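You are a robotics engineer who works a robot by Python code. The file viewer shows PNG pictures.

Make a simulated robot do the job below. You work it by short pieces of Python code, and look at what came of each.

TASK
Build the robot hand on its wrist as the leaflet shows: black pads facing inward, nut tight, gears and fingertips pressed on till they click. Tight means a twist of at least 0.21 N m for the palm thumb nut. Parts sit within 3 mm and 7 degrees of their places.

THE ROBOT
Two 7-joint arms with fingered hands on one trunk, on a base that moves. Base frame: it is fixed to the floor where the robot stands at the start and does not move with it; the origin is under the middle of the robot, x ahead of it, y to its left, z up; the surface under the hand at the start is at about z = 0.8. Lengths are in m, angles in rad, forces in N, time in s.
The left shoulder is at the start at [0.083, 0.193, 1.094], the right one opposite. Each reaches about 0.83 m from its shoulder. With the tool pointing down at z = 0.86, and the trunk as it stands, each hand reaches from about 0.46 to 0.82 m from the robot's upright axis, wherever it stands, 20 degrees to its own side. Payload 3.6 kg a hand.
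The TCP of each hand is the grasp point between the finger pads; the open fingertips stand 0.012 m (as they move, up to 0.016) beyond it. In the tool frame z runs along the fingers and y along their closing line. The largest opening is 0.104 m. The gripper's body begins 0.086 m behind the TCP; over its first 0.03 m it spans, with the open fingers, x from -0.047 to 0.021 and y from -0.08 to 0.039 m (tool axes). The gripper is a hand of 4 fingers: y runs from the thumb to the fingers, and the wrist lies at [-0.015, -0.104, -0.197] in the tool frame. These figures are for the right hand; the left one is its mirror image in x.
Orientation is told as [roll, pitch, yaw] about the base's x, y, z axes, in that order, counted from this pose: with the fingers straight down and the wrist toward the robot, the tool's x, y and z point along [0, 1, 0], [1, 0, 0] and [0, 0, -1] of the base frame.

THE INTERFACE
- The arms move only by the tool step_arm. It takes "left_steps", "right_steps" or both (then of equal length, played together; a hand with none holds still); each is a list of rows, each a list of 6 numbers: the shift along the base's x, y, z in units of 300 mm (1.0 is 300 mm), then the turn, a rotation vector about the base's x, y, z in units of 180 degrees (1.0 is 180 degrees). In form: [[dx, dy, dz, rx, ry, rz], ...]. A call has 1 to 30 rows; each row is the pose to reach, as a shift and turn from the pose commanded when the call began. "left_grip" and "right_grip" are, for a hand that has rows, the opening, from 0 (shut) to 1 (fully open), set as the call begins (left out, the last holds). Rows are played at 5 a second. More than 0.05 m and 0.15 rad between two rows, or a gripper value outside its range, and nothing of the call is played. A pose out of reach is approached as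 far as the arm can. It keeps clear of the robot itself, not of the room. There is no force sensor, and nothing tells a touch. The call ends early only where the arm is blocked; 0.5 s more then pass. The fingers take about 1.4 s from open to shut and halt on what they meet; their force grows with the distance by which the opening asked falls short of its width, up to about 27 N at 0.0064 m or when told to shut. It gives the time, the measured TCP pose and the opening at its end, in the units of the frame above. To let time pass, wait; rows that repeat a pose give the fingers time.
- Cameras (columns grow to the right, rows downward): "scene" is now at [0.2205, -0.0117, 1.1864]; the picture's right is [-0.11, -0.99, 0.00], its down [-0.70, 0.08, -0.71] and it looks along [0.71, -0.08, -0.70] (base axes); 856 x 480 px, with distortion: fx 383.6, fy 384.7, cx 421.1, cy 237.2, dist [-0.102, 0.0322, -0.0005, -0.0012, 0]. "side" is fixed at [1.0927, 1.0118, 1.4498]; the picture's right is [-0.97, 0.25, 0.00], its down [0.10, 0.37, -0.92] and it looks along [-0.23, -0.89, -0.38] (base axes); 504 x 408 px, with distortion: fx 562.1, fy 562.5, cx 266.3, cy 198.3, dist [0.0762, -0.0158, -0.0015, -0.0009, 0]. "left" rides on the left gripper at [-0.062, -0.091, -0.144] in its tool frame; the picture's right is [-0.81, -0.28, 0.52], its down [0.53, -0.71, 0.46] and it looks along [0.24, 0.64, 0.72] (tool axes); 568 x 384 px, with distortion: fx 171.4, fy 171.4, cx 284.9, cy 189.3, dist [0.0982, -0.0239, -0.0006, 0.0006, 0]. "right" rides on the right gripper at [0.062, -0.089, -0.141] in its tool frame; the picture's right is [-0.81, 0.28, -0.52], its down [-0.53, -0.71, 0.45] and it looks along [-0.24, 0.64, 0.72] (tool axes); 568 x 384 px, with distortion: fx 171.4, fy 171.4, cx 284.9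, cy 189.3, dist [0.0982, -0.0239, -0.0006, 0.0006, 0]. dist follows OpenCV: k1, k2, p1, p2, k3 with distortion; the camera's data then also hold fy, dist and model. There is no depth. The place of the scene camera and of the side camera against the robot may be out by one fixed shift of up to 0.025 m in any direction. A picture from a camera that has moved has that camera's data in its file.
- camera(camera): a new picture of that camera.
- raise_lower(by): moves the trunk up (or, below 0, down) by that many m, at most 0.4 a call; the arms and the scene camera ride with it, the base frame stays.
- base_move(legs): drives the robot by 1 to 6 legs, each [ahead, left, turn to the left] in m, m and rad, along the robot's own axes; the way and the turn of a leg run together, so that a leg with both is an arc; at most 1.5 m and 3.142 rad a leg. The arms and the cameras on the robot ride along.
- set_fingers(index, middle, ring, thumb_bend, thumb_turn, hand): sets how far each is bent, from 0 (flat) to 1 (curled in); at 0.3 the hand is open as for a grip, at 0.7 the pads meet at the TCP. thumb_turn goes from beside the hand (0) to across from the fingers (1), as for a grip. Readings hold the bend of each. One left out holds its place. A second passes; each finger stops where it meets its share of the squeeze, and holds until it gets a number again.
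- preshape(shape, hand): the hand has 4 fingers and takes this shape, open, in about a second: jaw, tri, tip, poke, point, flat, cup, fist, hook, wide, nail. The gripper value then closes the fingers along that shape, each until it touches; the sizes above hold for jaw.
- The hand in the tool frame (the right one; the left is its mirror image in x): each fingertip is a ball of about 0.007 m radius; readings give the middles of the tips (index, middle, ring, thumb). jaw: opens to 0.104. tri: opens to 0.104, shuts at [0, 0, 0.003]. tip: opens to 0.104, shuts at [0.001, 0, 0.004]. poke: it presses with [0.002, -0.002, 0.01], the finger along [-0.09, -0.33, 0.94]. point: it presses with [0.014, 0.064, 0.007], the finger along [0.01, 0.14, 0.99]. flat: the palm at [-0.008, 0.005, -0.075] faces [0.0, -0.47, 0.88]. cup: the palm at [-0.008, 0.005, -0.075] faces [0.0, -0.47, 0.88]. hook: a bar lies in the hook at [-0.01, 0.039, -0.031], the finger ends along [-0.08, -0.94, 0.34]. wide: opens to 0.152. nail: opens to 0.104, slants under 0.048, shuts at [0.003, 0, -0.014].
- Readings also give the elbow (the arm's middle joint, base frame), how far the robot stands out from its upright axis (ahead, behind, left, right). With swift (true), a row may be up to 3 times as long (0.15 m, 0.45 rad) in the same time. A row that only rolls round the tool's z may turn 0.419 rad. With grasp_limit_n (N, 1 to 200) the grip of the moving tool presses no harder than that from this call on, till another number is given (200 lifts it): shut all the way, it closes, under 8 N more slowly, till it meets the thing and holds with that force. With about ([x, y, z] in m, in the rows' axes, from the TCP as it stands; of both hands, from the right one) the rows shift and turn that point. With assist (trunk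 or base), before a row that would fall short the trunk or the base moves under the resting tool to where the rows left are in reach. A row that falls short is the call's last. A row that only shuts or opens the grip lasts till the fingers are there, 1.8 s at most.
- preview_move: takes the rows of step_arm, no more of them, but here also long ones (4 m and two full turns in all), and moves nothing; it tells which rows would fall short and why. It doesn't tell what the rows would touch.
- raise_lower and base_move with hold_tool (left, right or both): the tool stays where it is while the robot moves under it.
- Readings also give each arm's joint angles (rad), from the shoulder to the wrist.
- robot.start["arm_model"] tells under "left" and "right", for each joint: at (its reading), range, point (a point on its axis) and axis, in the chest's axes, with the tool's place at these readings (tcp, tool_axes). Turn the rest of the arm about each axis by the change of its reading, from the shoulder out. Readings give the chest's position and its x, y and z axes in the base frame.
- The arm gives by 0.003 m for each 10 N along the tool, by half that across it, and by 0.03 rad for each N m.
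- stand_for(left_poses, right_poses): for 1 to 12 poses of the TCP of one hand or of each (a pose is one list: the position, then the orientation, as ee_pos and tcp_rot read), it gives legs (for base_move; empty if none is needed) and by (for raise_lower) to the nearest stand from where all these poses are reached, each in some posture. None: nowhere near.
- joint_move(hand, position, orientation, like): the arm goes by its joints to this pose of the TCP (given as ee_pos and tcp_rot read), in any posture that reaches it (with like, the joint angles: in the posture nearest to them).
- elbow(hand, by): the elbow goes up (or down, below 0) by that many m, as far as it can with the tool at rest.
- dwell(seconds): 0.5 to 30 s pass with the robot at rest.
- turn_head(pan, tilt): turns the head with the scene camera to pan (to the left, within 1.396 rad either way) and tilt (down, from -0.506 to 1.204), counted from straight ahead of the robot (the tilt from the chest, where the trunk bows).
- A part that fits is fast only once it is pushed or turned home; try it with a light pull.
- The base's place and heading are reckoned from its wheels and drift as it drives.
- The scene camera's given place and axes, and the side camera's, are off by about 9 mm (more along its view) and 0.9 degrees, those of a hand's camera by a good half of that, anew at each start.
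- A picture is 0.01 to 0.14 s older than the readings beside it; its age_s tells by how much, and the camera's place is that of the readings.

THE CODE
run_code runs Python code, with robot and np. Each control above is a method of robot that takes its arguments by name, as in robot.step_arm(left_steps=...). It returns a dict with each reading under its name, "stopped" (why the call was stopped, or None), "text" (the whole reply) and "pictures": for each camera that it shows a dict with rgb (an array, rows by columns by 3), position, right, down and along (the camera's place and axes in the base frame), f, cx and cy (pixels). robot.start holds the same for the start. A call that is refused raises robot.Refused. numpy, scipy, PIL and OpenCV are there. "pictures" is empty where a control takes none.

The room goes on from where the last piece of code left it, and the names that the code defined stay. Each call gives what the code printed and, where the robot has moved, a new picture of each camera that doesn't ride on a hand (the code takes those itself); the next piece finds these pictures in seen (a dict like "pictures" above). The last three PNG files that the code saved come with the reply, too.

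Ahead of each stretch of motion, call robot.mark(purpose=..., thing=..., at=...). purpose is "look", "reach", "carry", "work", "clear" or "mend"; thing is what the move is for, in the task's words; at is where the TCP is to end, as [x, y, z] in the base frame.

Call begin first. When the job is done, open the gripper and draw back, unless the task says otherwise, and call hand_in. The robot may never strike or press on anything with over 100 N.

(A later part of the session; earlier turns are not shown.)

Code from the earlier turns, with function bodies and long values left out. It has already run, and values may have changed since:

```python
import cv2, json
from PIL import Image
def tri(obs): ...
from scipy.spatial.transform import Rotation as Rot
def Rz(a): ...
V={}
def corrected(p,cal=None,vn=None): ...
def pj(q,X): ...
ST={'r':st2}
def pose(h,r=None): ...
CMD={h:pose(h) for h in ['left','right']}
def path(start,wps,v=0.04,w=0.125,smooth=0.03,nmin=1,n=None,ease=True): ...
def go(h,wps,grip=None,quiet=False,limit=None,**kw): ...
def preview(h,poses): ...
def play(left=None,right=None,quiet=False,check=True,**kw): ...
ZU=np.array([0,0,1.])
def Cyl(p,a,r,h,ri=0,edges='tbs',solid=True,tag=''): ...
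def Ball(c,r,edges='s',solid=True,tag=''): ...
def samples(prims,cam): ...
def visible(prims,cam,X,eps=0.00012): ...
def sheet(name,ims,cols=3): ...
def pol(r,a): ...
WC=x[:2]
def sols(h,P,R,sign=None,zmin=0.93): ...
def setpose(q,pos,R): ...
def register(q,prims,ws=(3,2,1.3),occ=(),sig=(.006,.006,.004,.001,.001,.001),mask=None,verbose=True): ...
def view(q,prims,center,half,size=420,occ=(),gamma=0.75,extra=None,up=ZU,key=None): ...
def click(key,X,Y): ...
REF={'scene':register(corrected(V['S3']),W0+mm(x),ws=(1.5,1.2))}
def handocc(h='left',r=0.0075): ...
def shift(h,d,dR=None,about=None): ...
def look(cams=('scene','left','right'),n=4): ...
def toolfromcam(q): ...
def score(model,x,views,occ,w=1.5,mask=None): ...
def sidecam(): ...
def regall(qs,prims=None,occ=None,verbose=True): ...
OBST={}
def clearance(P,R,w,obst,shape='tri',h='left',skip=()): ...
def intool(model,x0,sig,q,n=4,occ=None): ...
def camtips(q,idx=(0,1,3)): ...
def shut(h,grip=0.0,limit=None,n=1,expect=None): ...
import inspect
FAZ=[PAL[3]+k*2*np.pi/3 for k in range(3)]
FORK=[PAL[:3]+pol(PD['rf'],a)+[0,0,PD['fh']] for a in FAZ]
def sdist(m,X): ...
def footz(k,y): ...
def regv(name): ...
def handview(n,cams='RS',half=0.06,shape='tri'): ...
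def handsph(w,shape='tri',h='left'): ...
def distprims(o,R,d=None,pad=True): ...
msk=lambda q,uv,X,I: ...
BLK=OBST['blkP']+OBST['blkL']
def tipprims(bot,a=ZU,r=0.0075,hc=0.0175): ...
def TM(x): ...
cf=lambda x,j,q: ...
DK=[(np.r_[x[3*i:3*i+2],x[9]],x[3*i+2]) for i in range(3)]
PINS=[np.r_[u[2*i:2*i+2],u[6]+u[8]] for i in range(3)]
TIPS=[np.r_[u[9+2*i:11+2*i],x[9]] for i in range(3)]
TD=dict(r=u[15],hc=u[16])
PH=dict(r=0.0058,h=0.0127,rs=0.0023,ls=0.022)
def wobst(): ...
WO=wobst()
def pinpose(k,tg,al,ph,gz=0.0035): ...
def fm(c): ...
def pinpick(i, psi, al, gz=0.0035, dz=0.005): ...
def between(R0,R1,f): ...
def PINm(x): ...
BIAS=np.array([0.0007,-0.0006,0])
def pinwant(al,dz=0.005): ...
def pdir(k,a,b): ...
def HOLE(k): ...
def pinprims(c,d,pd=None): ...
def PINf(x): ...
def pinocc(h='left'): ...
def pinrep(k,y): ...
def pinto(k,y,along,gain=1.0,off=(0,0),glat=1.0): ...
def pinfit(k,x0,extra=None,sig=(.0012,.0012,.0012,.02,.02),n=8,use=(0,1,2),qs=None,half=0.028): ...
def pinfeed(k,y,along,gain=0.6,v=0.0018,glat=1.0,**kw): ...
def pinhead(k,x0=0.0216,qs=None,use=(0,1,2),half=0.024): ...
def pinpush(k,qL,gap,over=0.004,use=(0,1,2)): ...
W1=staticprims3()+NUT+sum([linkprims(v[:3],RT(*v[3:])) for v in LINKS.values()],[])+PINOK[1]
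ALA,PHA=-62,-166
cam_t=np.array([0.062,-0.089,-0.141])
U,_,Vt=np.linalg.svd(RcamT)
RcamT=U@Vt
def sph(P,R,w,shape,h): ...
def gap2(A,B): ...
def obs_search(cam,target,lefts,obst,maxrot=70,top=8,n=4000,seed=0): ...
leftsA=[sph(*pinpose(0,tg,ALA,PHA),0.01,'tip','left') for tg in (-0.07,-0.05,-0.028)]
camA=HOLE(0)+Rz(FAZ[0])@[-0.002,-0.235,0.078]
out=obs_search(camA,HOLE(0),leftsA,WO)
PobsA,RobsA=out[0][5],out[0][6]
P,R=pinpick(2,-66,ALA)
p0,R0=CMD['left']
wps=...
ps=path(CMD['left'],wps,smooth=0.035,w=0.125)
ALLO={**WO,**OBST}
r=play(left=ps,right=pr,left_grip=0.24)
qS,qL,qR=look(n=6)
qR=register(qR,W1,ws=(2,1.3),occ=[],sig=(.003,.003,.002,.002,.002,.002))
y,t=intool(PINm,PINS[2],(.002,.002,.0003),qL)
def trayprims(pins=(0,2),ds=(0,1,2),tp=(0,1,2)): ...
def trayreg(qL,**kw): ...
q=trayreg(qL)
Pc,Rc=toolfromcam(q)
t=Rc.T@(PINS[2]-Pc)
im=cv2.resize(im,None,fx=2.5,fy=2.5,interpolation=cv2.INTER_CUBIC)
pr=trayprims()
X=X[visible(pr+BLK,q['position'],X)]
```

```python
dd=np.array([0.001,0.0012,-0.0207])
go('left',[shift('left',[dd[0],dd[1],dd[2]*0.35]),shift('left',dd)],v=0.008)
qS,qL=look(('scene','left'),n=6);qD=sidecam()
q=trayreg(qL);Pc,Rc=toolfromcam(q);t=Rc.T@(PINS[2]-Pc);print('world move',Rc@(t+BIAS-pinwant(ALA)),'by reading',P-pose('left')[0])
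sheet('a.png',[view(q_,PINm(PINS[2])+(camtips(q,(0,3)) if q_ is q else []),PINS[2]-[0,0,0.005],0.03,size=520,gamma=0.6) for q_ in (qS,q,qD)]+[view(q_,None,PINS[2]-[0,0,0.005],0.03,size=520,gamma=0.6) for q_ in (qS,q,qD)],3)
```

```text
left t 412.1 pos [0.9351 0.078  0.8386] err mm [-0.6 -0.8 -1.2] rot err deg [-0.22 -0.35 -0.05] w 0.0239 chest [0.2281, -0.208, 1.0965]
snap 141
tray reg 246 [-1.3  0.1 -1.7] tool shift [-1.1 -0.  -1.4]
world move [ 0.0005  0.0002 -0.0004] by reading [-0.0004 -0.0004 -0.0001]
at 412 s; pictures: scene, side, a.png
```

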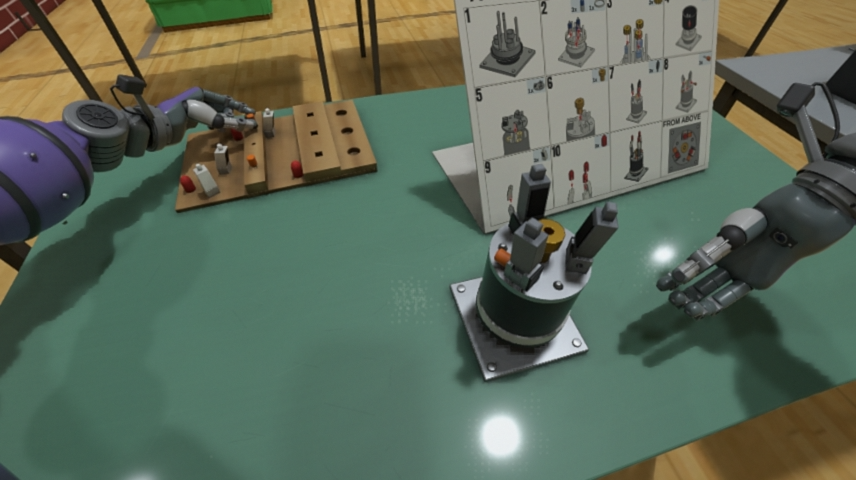

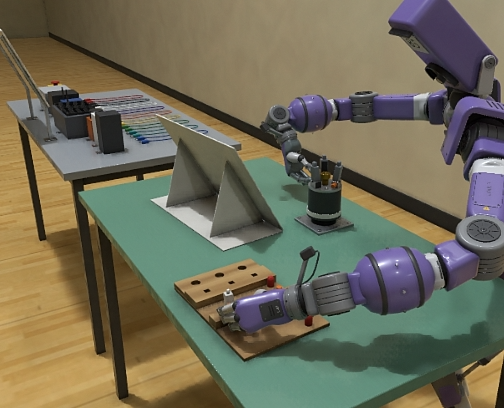

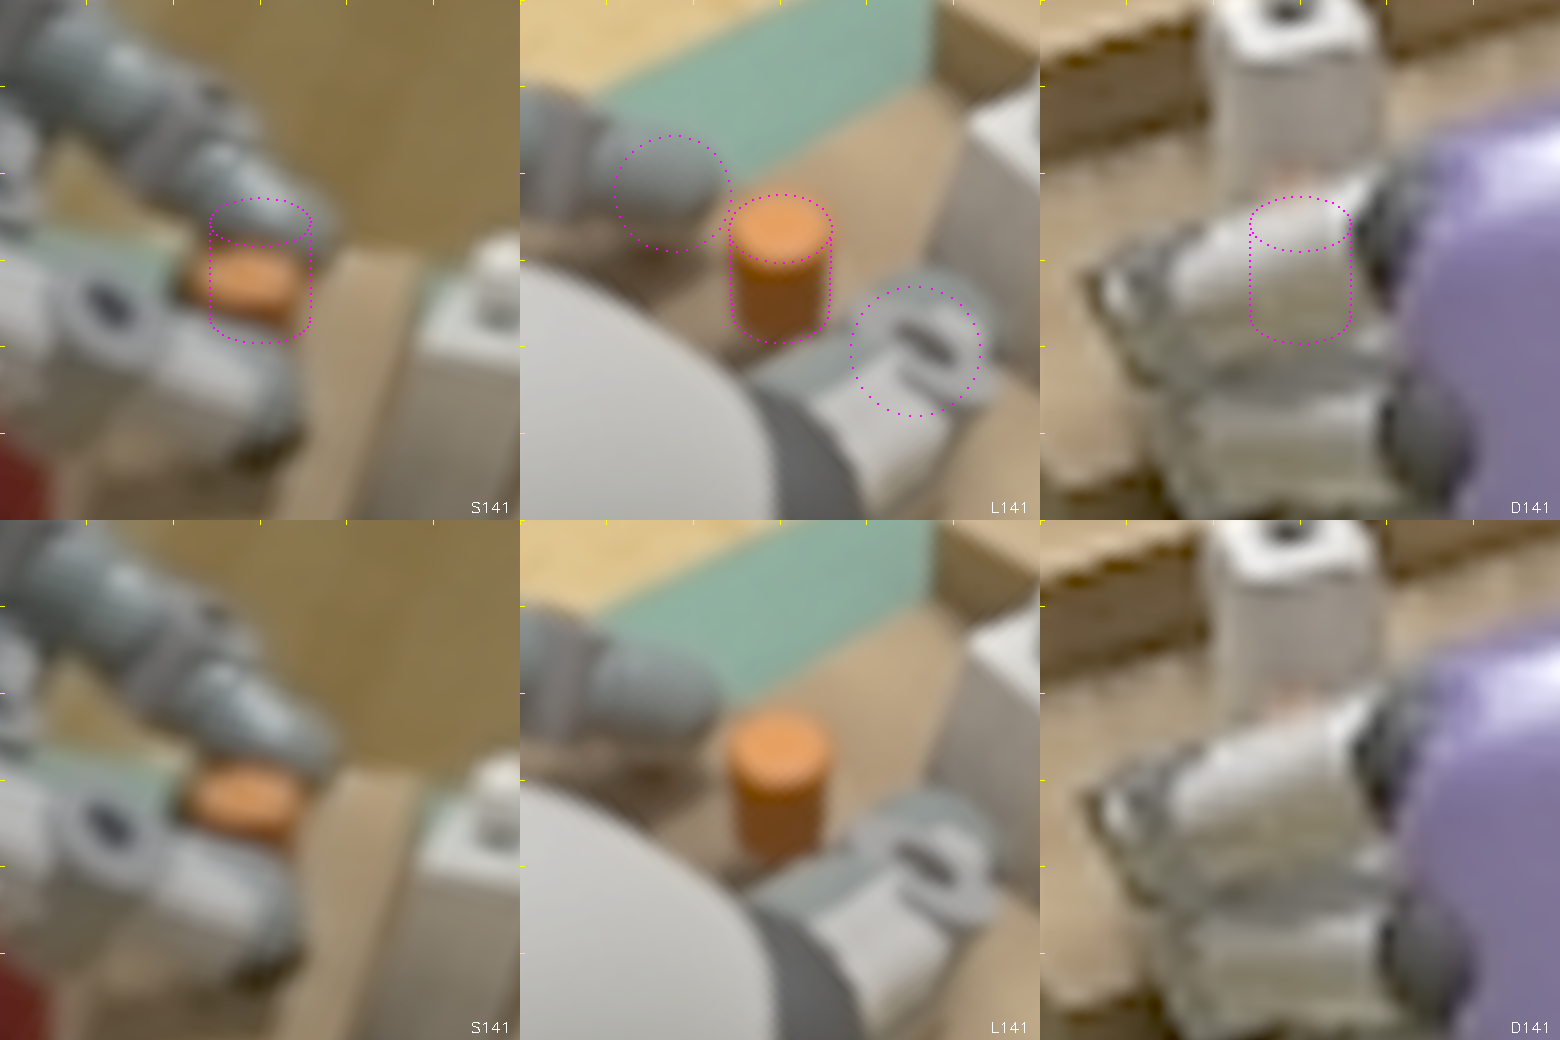

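```python
go('left',[shift('left',-pol(0.0014,np.radians(-66))+[0,0,-0.0004])])
r=shut('left',0.0,8,expect=0.012)
qs0=look(('scene','left'))
assert 0.004<r['left_grip_width']<0.013
robot.mark(purpose='carry',thing='pin',at=list(map(float,pinpose(0,-0.028,ALA,PHA)[0])))
r=go('left',[shift('left',[0,0,0.035])],v=0.007,ease=False);print(r['left_fingertips'])
qs1=look(('scene','left'),n=8)
sheet('a.png',[view(q,None,PINS[2]+[0,0,-0.01],0.03,size=420,gamma=0.6) for q in qs0]+[view(q,None,PINS[2]+[0,0,0.018],0.03,size=420,gamma=0.6) for q in qs1],2)
```

```text
left t 412.5 pos [0.9344 0.0787 0.8397] err mm [-0.8 -1.3  0.3] rot err deg [-0.11 -0.3  -0.05] w 0.0239 chest [0.2281, -0.208, 1.0965]
left t 414.0 pos [0.9345 0.0786 0.8398] err mm [-0.7 -1.4  0.4] rot err deg [-0.11 -0.3  -0.05] w 0.0088 chest [0.2281, -0.2081, 1.0965]
[[-0.0007, 0.0095, 0.0038], [0.0082, -0.0028, -0.0519], [0.0248, -0.0071, -0.0612], [-0.0002, -0.0124, 0.0028]]
snap 142
left t 415.7 pos [0.9334 0.0796 0.8747] err mm [-1.8 -0.4  0.3] rot err deg [-0.22 -0.35 -0.05] w 0.0087 chest [0.2281, -0.208, 1.0965]
[[-0.0007, 0.0095, 0.0038], [0.0097, -0.0012, -0.0589], [0.0257, -0.0034, -0.0641], [-0.0002, -0.0124, 0.0028]]
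snap 143
at 416 s; pictures: scene, side, a.png
```

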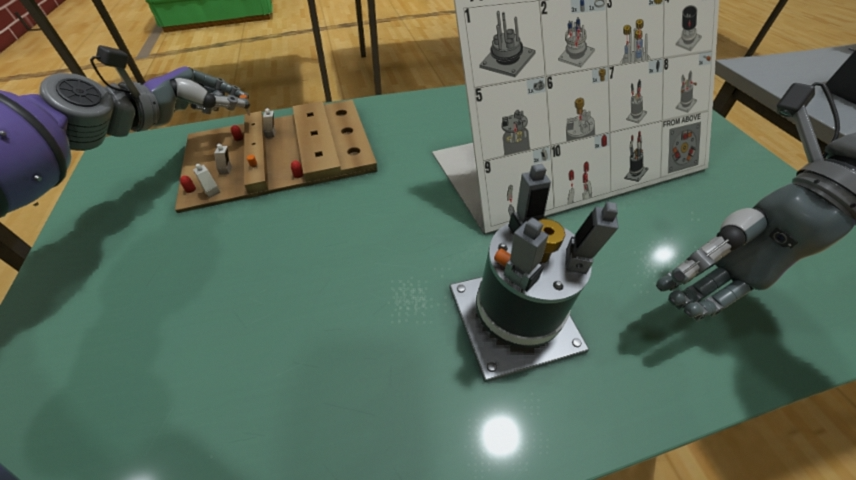

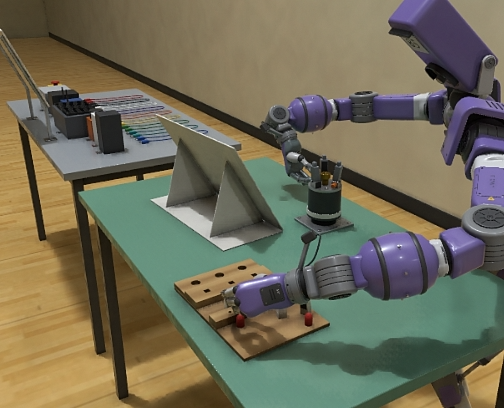

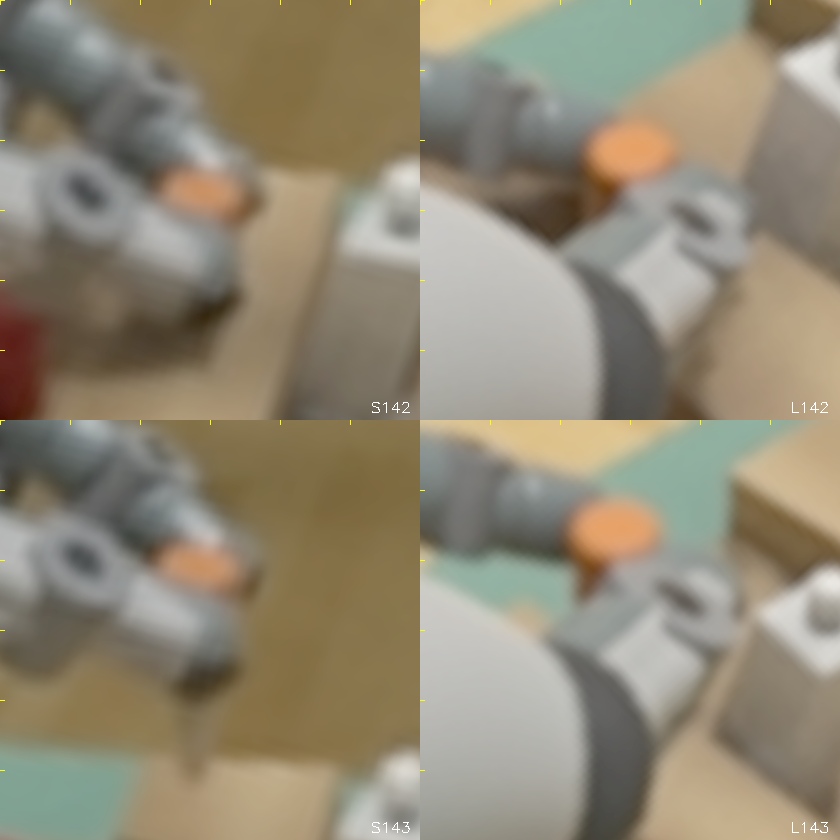

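```python
dA=pol(1,FAZ[0]+np.pi/2);P1,R1=pinpose(0,-0.058,ALA,PHA);P1=P1+[0,0,0.008];p0,R0=CMD['left']
wps=[(p0+[-0.01,-0.005,0.05],R0),(np.array([0.80,-0.08,1.0]),between(R0,R1,0.4)),(np.array([0.70,-0.24,1.03]),between(R0,R1,0.75)),(np.array([0.665,-0.365,1.0]),R1),(P1+[0.003,-0.005,0.03],R1),(P1,R1)]
ps=path(CMD['left'],wps,smooth=0.035,w=0.12);print(len(ps),preview('left',ps)['text'])
OBST.pop('pin3',None);ALLO={**WO,**OBST}
print([fm(clearance(p,R_,0.008,ALLO,'tip')) for p,R_ in ps])
SR=sph(*CMD['right'],0.01,'jaw','right');print([round(gap2(SR,sph(p,R_,0.008,'tip','left')),3) for p,R_ in ps[-8:]])
def pintip(p,R_,al): return p+R_@(np.array([0,0,0.0035])+0.03*np.array([-np.sin(np.radians(al)),0,np.cos(np.radians(al))]))
print([round(min(sdist(m,pintip(p,R_,ALA)[None])[0] for ms in ALLO.values() for m in ms),3) for p,R_ in ps])
```

```text
18 every row is in reach
left fingertips at the last pose, as now bent (base frame): [[0.65, -0.374, 0.93], [0.658, -0.393, 0.992], [0.656, -0.382, 1.005], [0.629, -0.38, 0.937]]
['37.6d333', '62.3d333', '76.9d330', '99.8d330', '126.4d222', '139.2ti10', '155.3ti10', '153.3lef0', '128.5lef0', '106.4lef0', '93.3lef0', '89.7li03', '59.3li03', '37.1li03', '28.0li03', '39.5li03', '30.0li23', '17.9pam3']
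[0.291, 0.252, 0.208, 0.161, 0.116, 0.082, 0.062, 0.059]
[0.032, 0.043, 0.063, 0.091, 0.105, 0.121, 0.14, 0.159, 0.16, 0.143, 0.134, 0.117, 0.083, 0.051, 0.029, 0.019, 0.022, 0.017]
at 416 s; pictures: scene, side
```

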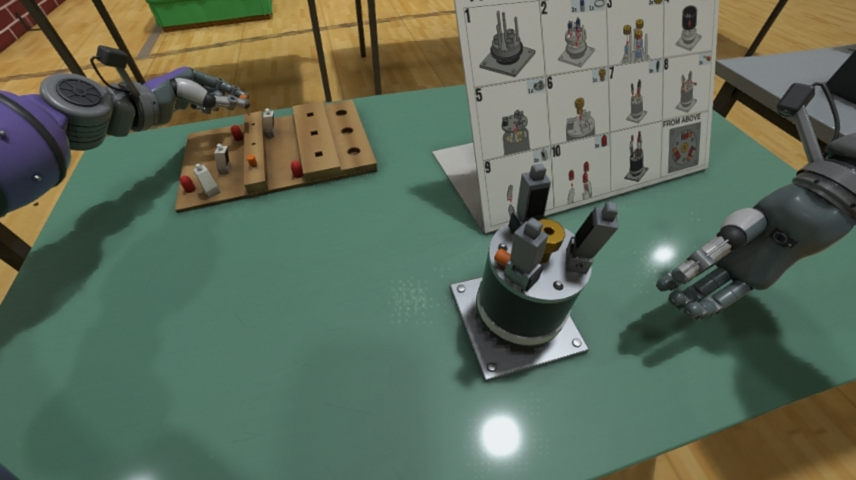

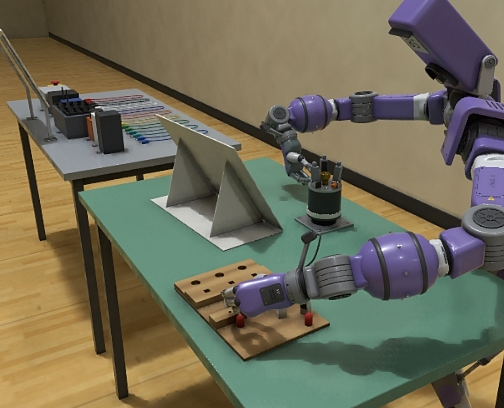

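```python
wps=[(p0+[-0.01,-0.005,0.05],R0),(np.array([0.80,-0.08,1.0]),between(R0,R1,0.4)),(np.array([0.71,-0.24,1.035]),between(R0,R1,0.75)),(np.array([0.672,-0.375,1.01]),R1),(P1+[0.008,-0.006,0.035],R1)]
ps=path(CMD['left'],wps,smooth=0.035,w=0.11,v=0.035);ps+=path(ps[-1],[(P1,R1)],v=0.013,ease=False)
r=play(left=ps);print(r['left_elbow'],r['left_joint angles'],r['left_fingertips'])
qs=regall(look(n=8))
c=pose('left')[0]+dA*0.018
sheet('a.png',[view(q,None,c,0.035,size=520,gamma=0.6) for q in qs])
```

```text
left t 421.6 pos [ 0.6411 -0.3772  0.9367] err mm [-1.7  0.2 -0.3] rot err deg [ 0.04 -0.07  0.05] w 0.0081 chest [0.2289, -0.2095, 1.092]
[0.5839, -0.1853, 1.1751] [2.503, -0.01, -1.895, 1.244, 1.695, -1.897, 1.616] [[-0.0007, 0.0095, 0.0038], [0.0097, -0.0012, -0.0589], [0.0257, -0.0034, -0.0641], [-0.0013, -0.0118, 0.0026]]
snap 144
S144 reg shift [ 0.22 -0.75] ; L144 reg shift [ 0.32 -1.12] [-1.6 -1.5  1.9]; R144 reg shift [-0.09  0.06] ;
at 422 s; pictures: scene, side, a.png
```

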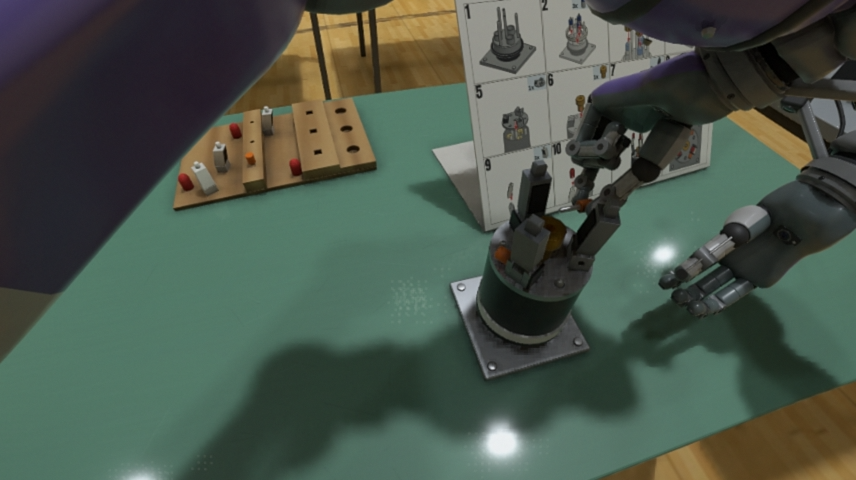

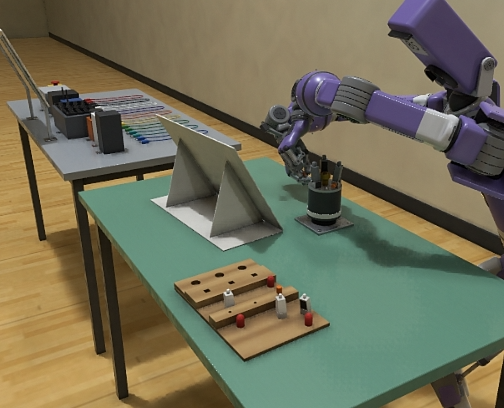

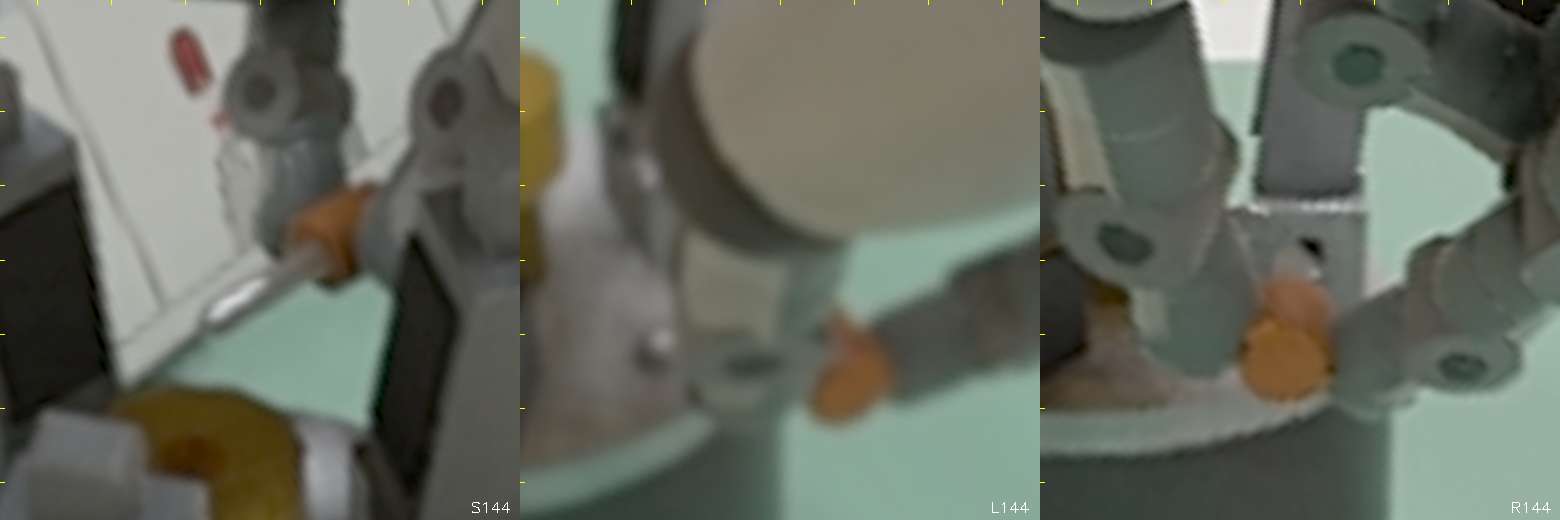

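```python
Rk=Rz(FAZ[0])
Xt,e=tri([click('S144',204,324),click('R144',254,258)]);print('tip',(Rk.T@(Xt-HOLE(0))*1000).round(1),e)
Xe,e=tri([click('L144',330,385),click('R144',246,357)]);print('end',(Rk.T@(Xe-HOLE(0))*1000).round(1),e,np.linalg.norm(Xt-Xe))
v=Rk.T@(Xt-Xe);v/=np.linalg.norm(v);x0=np.r_[Xe+Rk@v*PH['h'],np.arctan2(-v[0],v[1]),np.arcsin(v[2])];pinrep(0,x0)
exec(inspect.getsource(pinfit).replace("cc=HOLE(k)-pdir(k,0,0)*0.012","cc=y[:3]+pdir(k,0,0)*0.008"))
y,qs=pinfit(0,x0,qs=qs,n=14,sig=(.001,.001,.001,.03,.03))
```

```text
tip [ -1.7 -18.5   6.6] [array([0., 0.]), array([-0.,  0.])]
end [ -2.1 -53.1   7. ] [array([0.3, 0.1]), array([-0.4,  0.1])] 0.0345749430342023
point (rad,along,up) mm [ -1.7 -18.8   6.6] aim (inward,up) deg [-0.6 -0.7]
scores [165, 164, 163, 162, 161, 161, 160, 160, 155, 154, 153, 152, 151, 151]
point (rad,along,up) mm [ -2.3 -17.8   6.6] aim (inward,up) deg [1.1 1.2]
at 422 s; pictures: a.png
```

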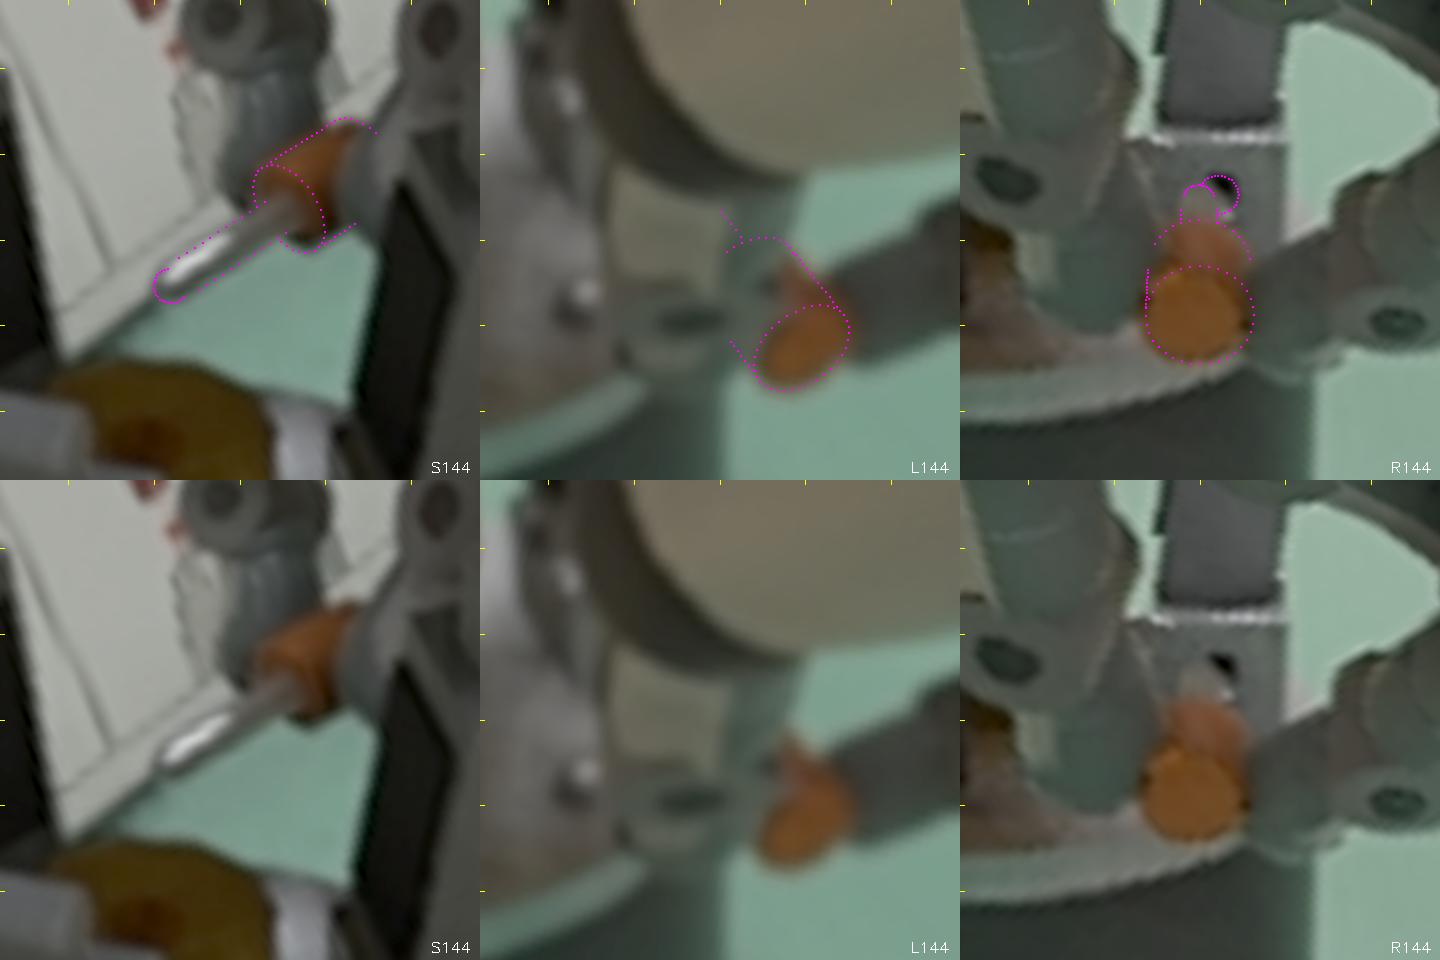

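```python
PH['r']=0.0056
ang=np.radians([0.2,0.3]);y=np.r_[HOLE(0)+Rk@[-0.002,-0.0182,0.0066]-pdir(0,*ang)*PH['ls'],ang]
tg,x=pinto(0,y,-0.003,gain=0)
go('left',[(tg[0]-dA*0.006+[0,0,0.001],tg[1]),tg],v=0.006,smooth=0.003)
y,qs=pinfit(0,x,sig=(.0012,.0012,.0012,.008,.008),n=12)
```

```text
left t 422.8 pos [ 0.6387 -0.3617  0.9285] err mm [-1.7  0.6 -1.9] rot err deg [-0.14 -0.06  0.09] w 0.0081 chest [0.2289, -0.2095, 1.092]
snap 145
S145 reg shift [ 0.29 -0.67] ; L145 reg shift [ 0.25 -0.26] [-1.1 -2.   2.2]; R145 reg shift [-0.44  0.46] ; 
scores [133, 132, 131, 126, 122, 120, 119, 117, 117, 116, 116, 75]
point (rad,along,up) mm [ 0.6 -2.6 -1.2] aim (inward,up) deg [ 0.1 -0.3]
at 423 s; pictures: scene, side, a.png
```

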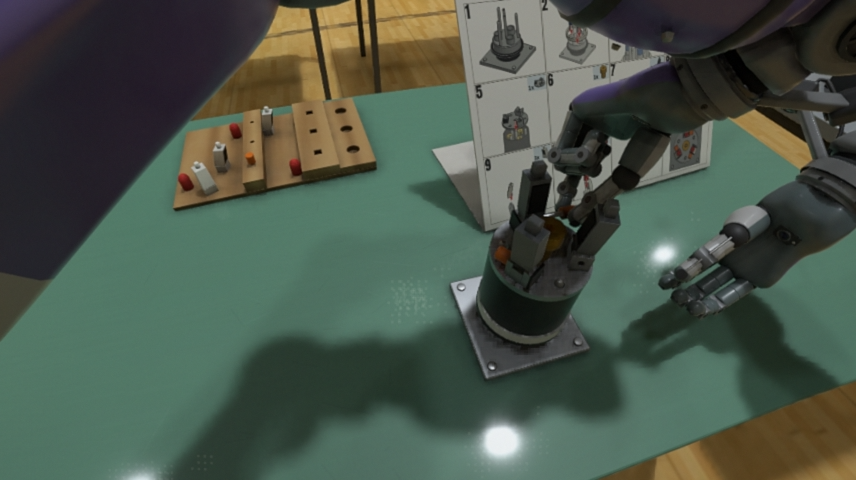

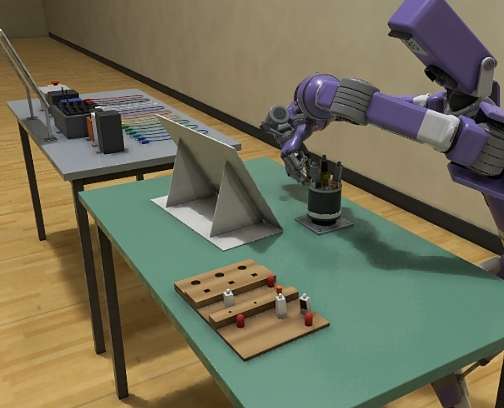

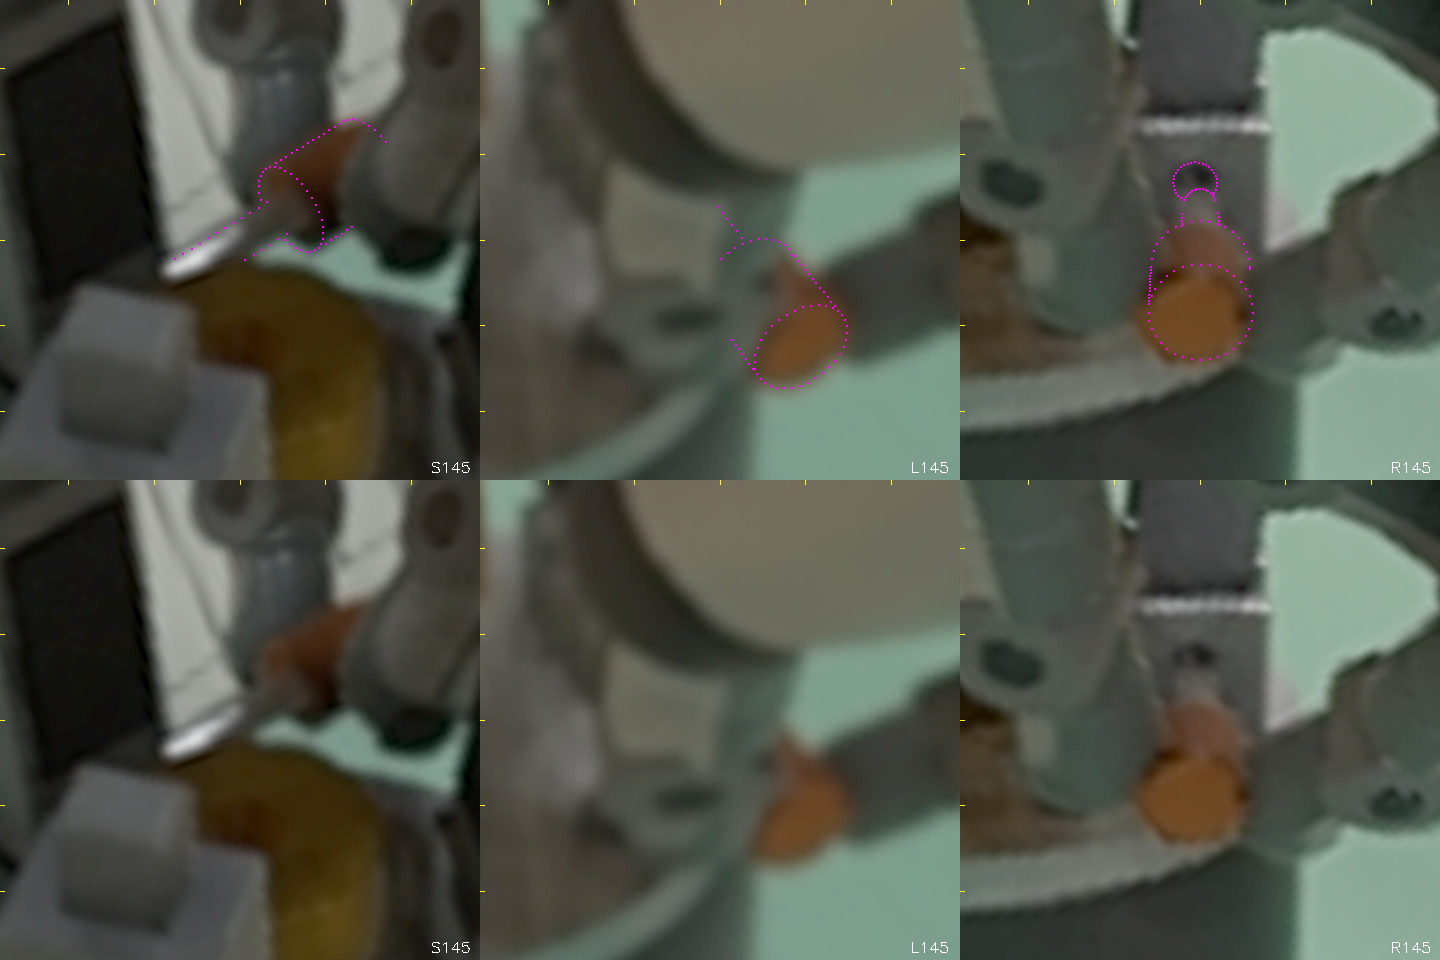

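```python
robot.mark(purpose='work',thing='pin',at=list(map(float,pinpose(0,-0.026,ALA,PHA)[0])))
y2=y.copy();y2[:3]+=Rk@[-0.0005,0,0.0001]
y,qs=pinfeed(0,y2,0.003,gain=0,sig=(.0012,.0012,.0012,.012,.012),n=12);print(ST['r']['left_fingertips'])
```

```text
point (rad,along,up) mm [ 0.1 -2.6 -1.1] aim (inward,up) deg [ 0.1 -0.3]
left t 423.9 pos [ 0.6384 -0.3575  0.9307] err mm [-0.2 -0.6 -0.8] rot err deg [-0.1  -0.17  0.09] w 0.0081 chest [0.2289, -0.2096, 1.092]
snap 146
S146 reg shift [ 0.2  -0.66] ; L146 reg shift [ 1.28 -1.87] [-2.2 -1.3  3.4]; R146 reg shift [-0.27  0.21] ; 
scores [120, 108, 107, 107, 106, 105, 105, 105, 105, 75, 58, 53]
point (rad,along,up) mm [0.5 2.1 0.5] aim (inward,up) deg [ 0.7 -1.4]
[[-0.0007, 0.0095, 0.0038], [0.0097, -0.0012, -0.0589], [0.0257, -0.0034, -0.0641], [-0.0013, -0.0118, 0.0026]]
at 424 s; pictures: scene, side, a.png
```

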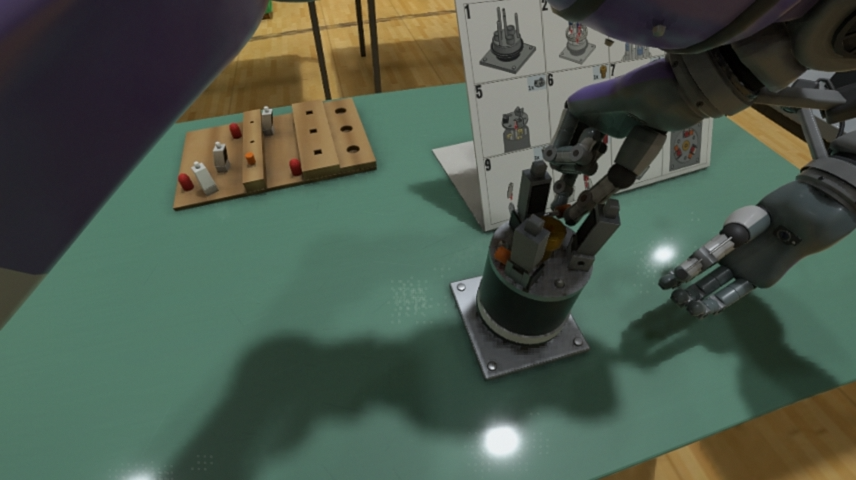

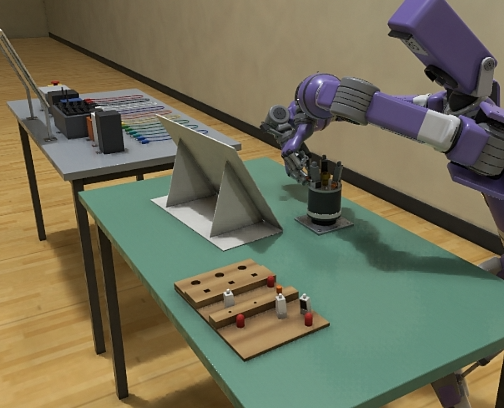

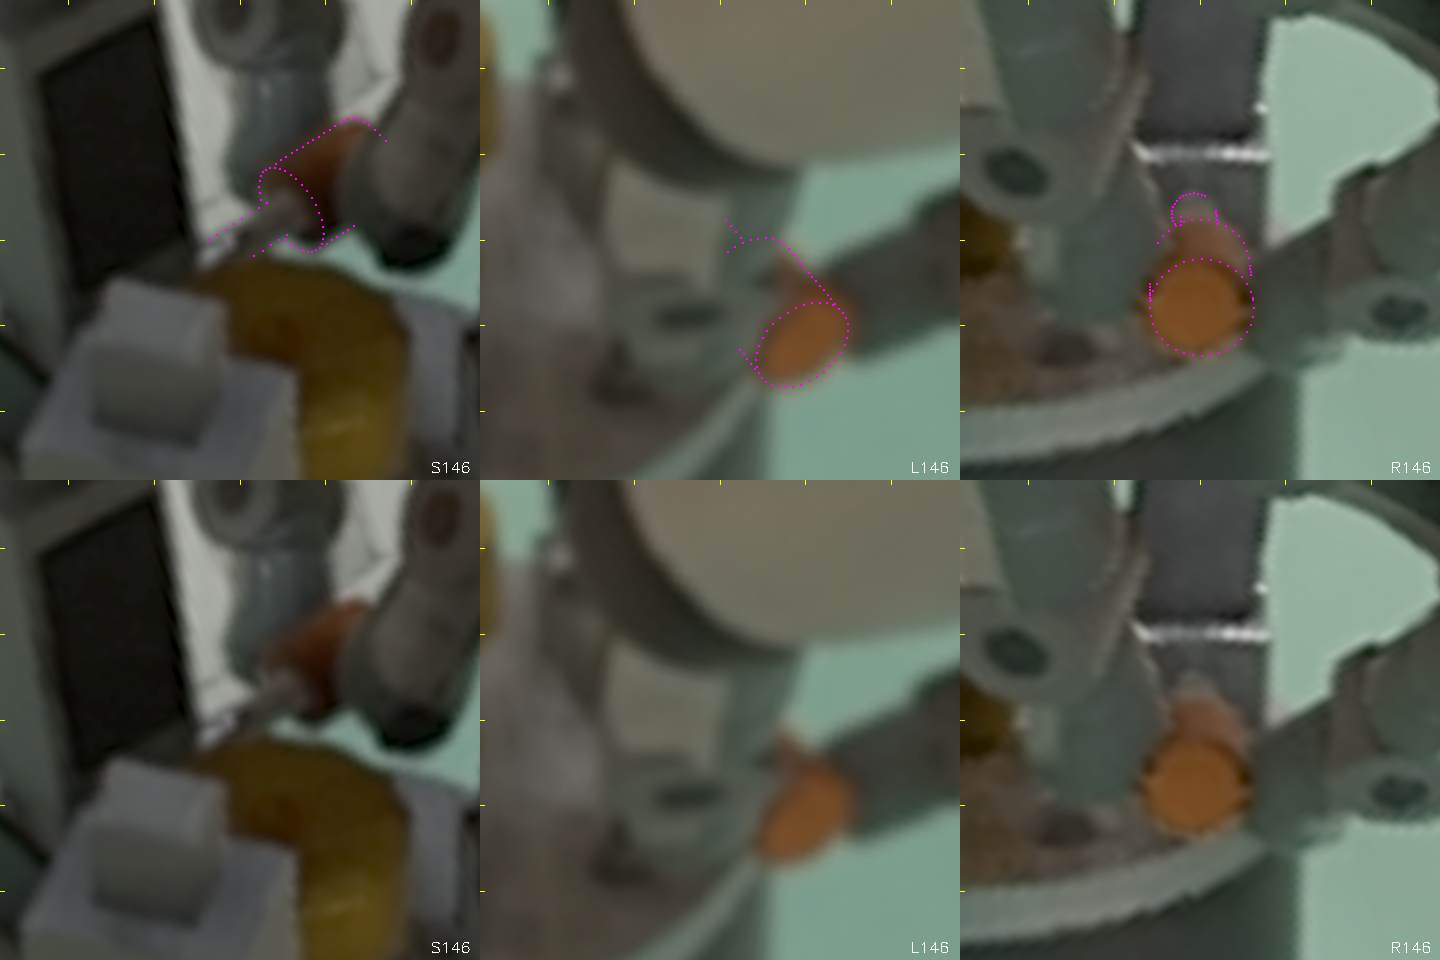

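```python
y,qs=pinfeed(0,y,0.0095,gain=0,glat=0.0,v=0.002,sig=(.0012,.0012,.0012,.012,.012),n=12);print(ST['r']['left_fingertips'])
```

```text
point (rad,along,up) mm [0.5 2.1 0.5] aim (inward,up) deg [ 0.7 -1.4]
left t 425.2 pos [ 0.6356 -0.3497  0.9312] err mm [-0.9  0.1 -0.3] rot err deg [-0.14 -0.06  0.09] w 0.0081 chest [0.229, -0.2095, 1.092]
snap 147
S147 reg shift [ 0.27 -0.72] ; L147 reg shift [ 0.51 -0.68] [-1.6 -2.   2.6]; R147 reg shift [-0.31  0.26] ; 
scores [93, 92, 92, 92, 92, 92, 91, 91, 91, 90, 90, 45]
point (rad,along,up) mm [-0.1 10.2  0.5] aim (inward,up) deg [ 1.1 -0.5]
[[-0.0007, 0.0095, 0.0038], [0.0097, -0.0012, -0.0589], [0.0257, -0.0034, -0.0641], [-0.0013, -0.0118, 0.0026]]
at 425 s; pictures: scene, side, a.png
```

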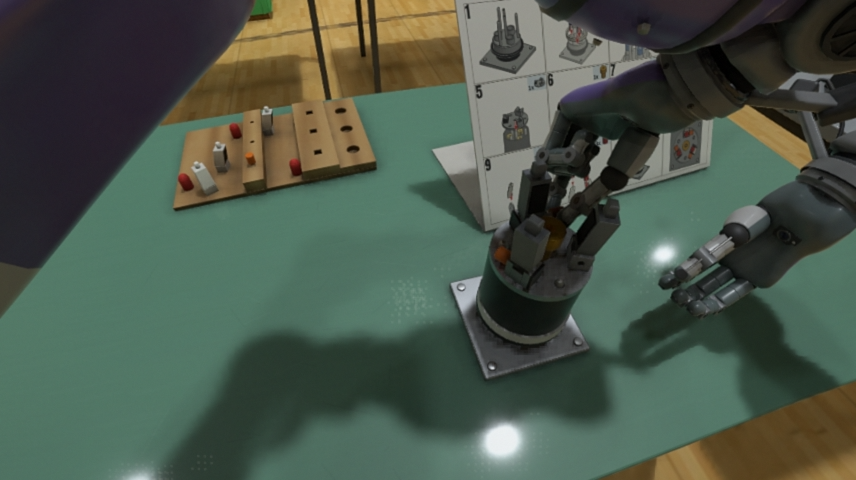

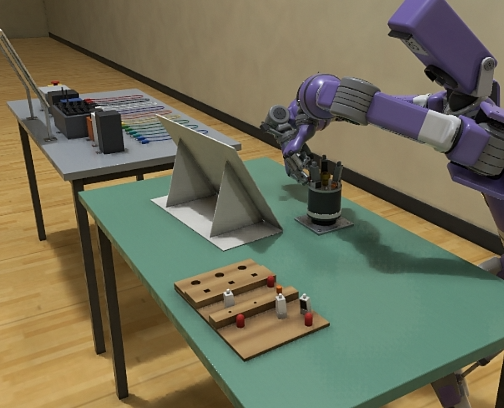

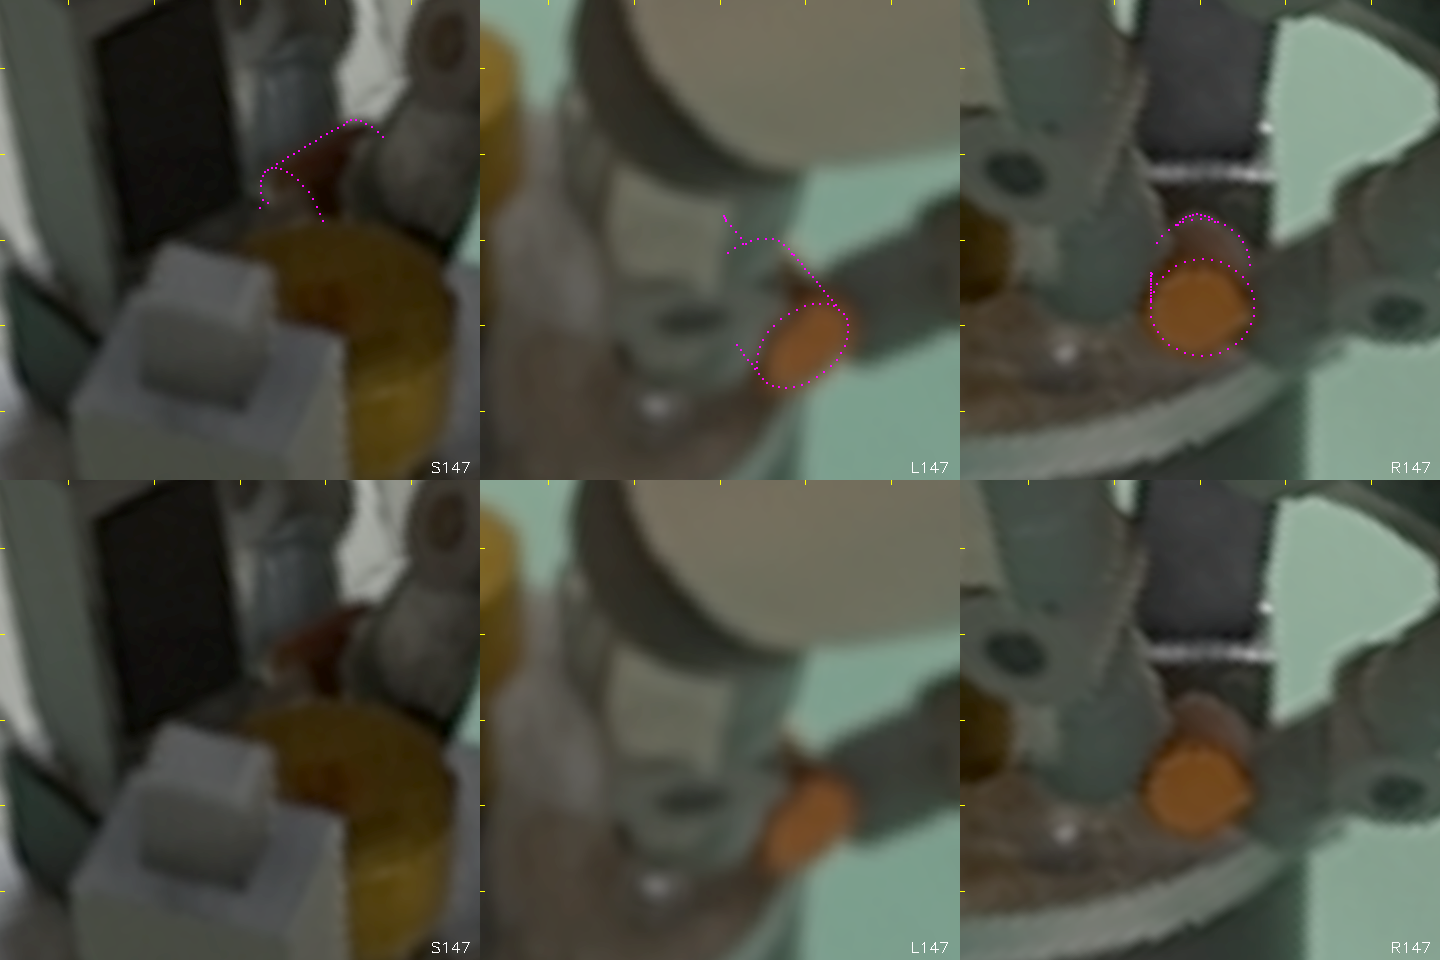

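```python
def clear_all(P,R,w,obst,shape='tip',yo=0):
    a=handsph(w,shape);X=P+(a[:,:3]+[0,yo,0])@R.T;out={}
    for k,ms in obst.items():
        dd=np.min([sdist(m,X) for m in ms],0)-a[:,3]
        for tag in range(7):
            v=dd[a[:,4]==tag].min()
            if v<0.007: out[k+':'+str(tag)]=round(v*1000,1)
    return out
p,R=pose('left')
for s in (0,0.005,0.008,0.0114): print(s,clear_all(p+dA*s,R,0.008,WO,yo=-0.001),clear_all(p+dA*s,R,0.017,WO))
sheet('a.png',[view(q,None,FORK[0]+[0,-0.015,0.03],0.055,size=520,gamma=0.55) for q in qs])
```

```text
0 {'palm:0': 3.8, 'palm:3': 6.9, 'shell:0': 5.3, 'rods:3': 3.8} {'palm:0': 6.0, 'rods:3': 4.8}
0.005 {'palm:0': 1.7, 'palm:3': 6.9, 'forks:0': 6.2, 'forks:3': 6.3, 'shell:0': 3.8, 'rods:3': 4.8} {'palm:0': 4.0, 'shell:0': 5.9, 'rods:3': 5.7}
0.008 {'palm:0': 0.5, 'palm:3': 6.9, 'forks:0': 3.4, 'forks:3': 3.6, 'shell:0': 3.4, 'rods:3': 6.3, 'link0:2': 6.1, 'link0:3': 6.1} {'palm:0': 3.1, 'forks:0': 5.8, 'forks:3': 4.5, 'shell:0': 4.9, 'link0:2': 6.4}
0.0114 {'palm:0': -0.4, 'palm:3': 6.9, 'forks:0': 0.6, 'forks:3': 0.2, 'nut:3': 6.4, 'shell:0': 3.2, 'link0:2': 3.4, 'link0:3': 2.9, 'link2:3': 7.0} {'palm:0': 2.3, 'forks:0': 3.1, 'forks:3': 1.6, 'nut:3': 4.4, 'shell:0': 3.9, 'link0:2': 3.8, 'link0:3': 4.0, 'link2:3': 6.3}
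at 425 s; pictures: a.png
```

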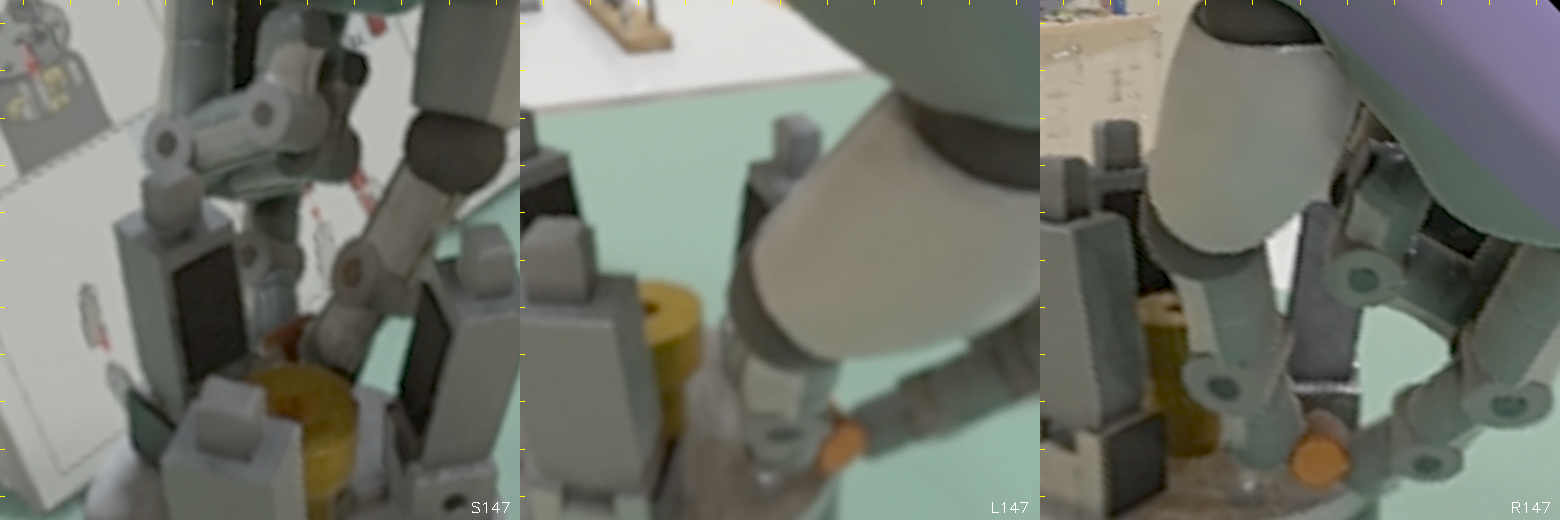

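```python
r=go('left',[shift('left',dA*0.0115)],v=0.002,ease=False);print(r['left_fingertips'])
y,qs=pinhead(0)
```

```text
left t 426.7 pos [ 0.6315 -0.3396  0.9307] err mm [-1.7 -0.8 -0.8] rot err deg [-0.14 -0.06  0.09] w 0.0081 chest [0.229, -0.2095, 1.092]
[[-0.0007, 0.0095, 0.0038], [0.0097, -0.0012, -0.0589], [0.0257, -0.0034, -0.0641], [-0.0013, -0.0118, 0.0026]]
snap 148
S148 reg shift [ 0.22 -0.64] ; L148 reg shift [ 0.03 -1.89] [-3.  -0.9  2.4]; R148 reg shift [-0.28  0.23] ; 
scores [72, 72, 71, 71, 70, 69]
gap under head mm 0.9 [0.3 0.3]
at 427 s; pictures: scene, side, a.png
```

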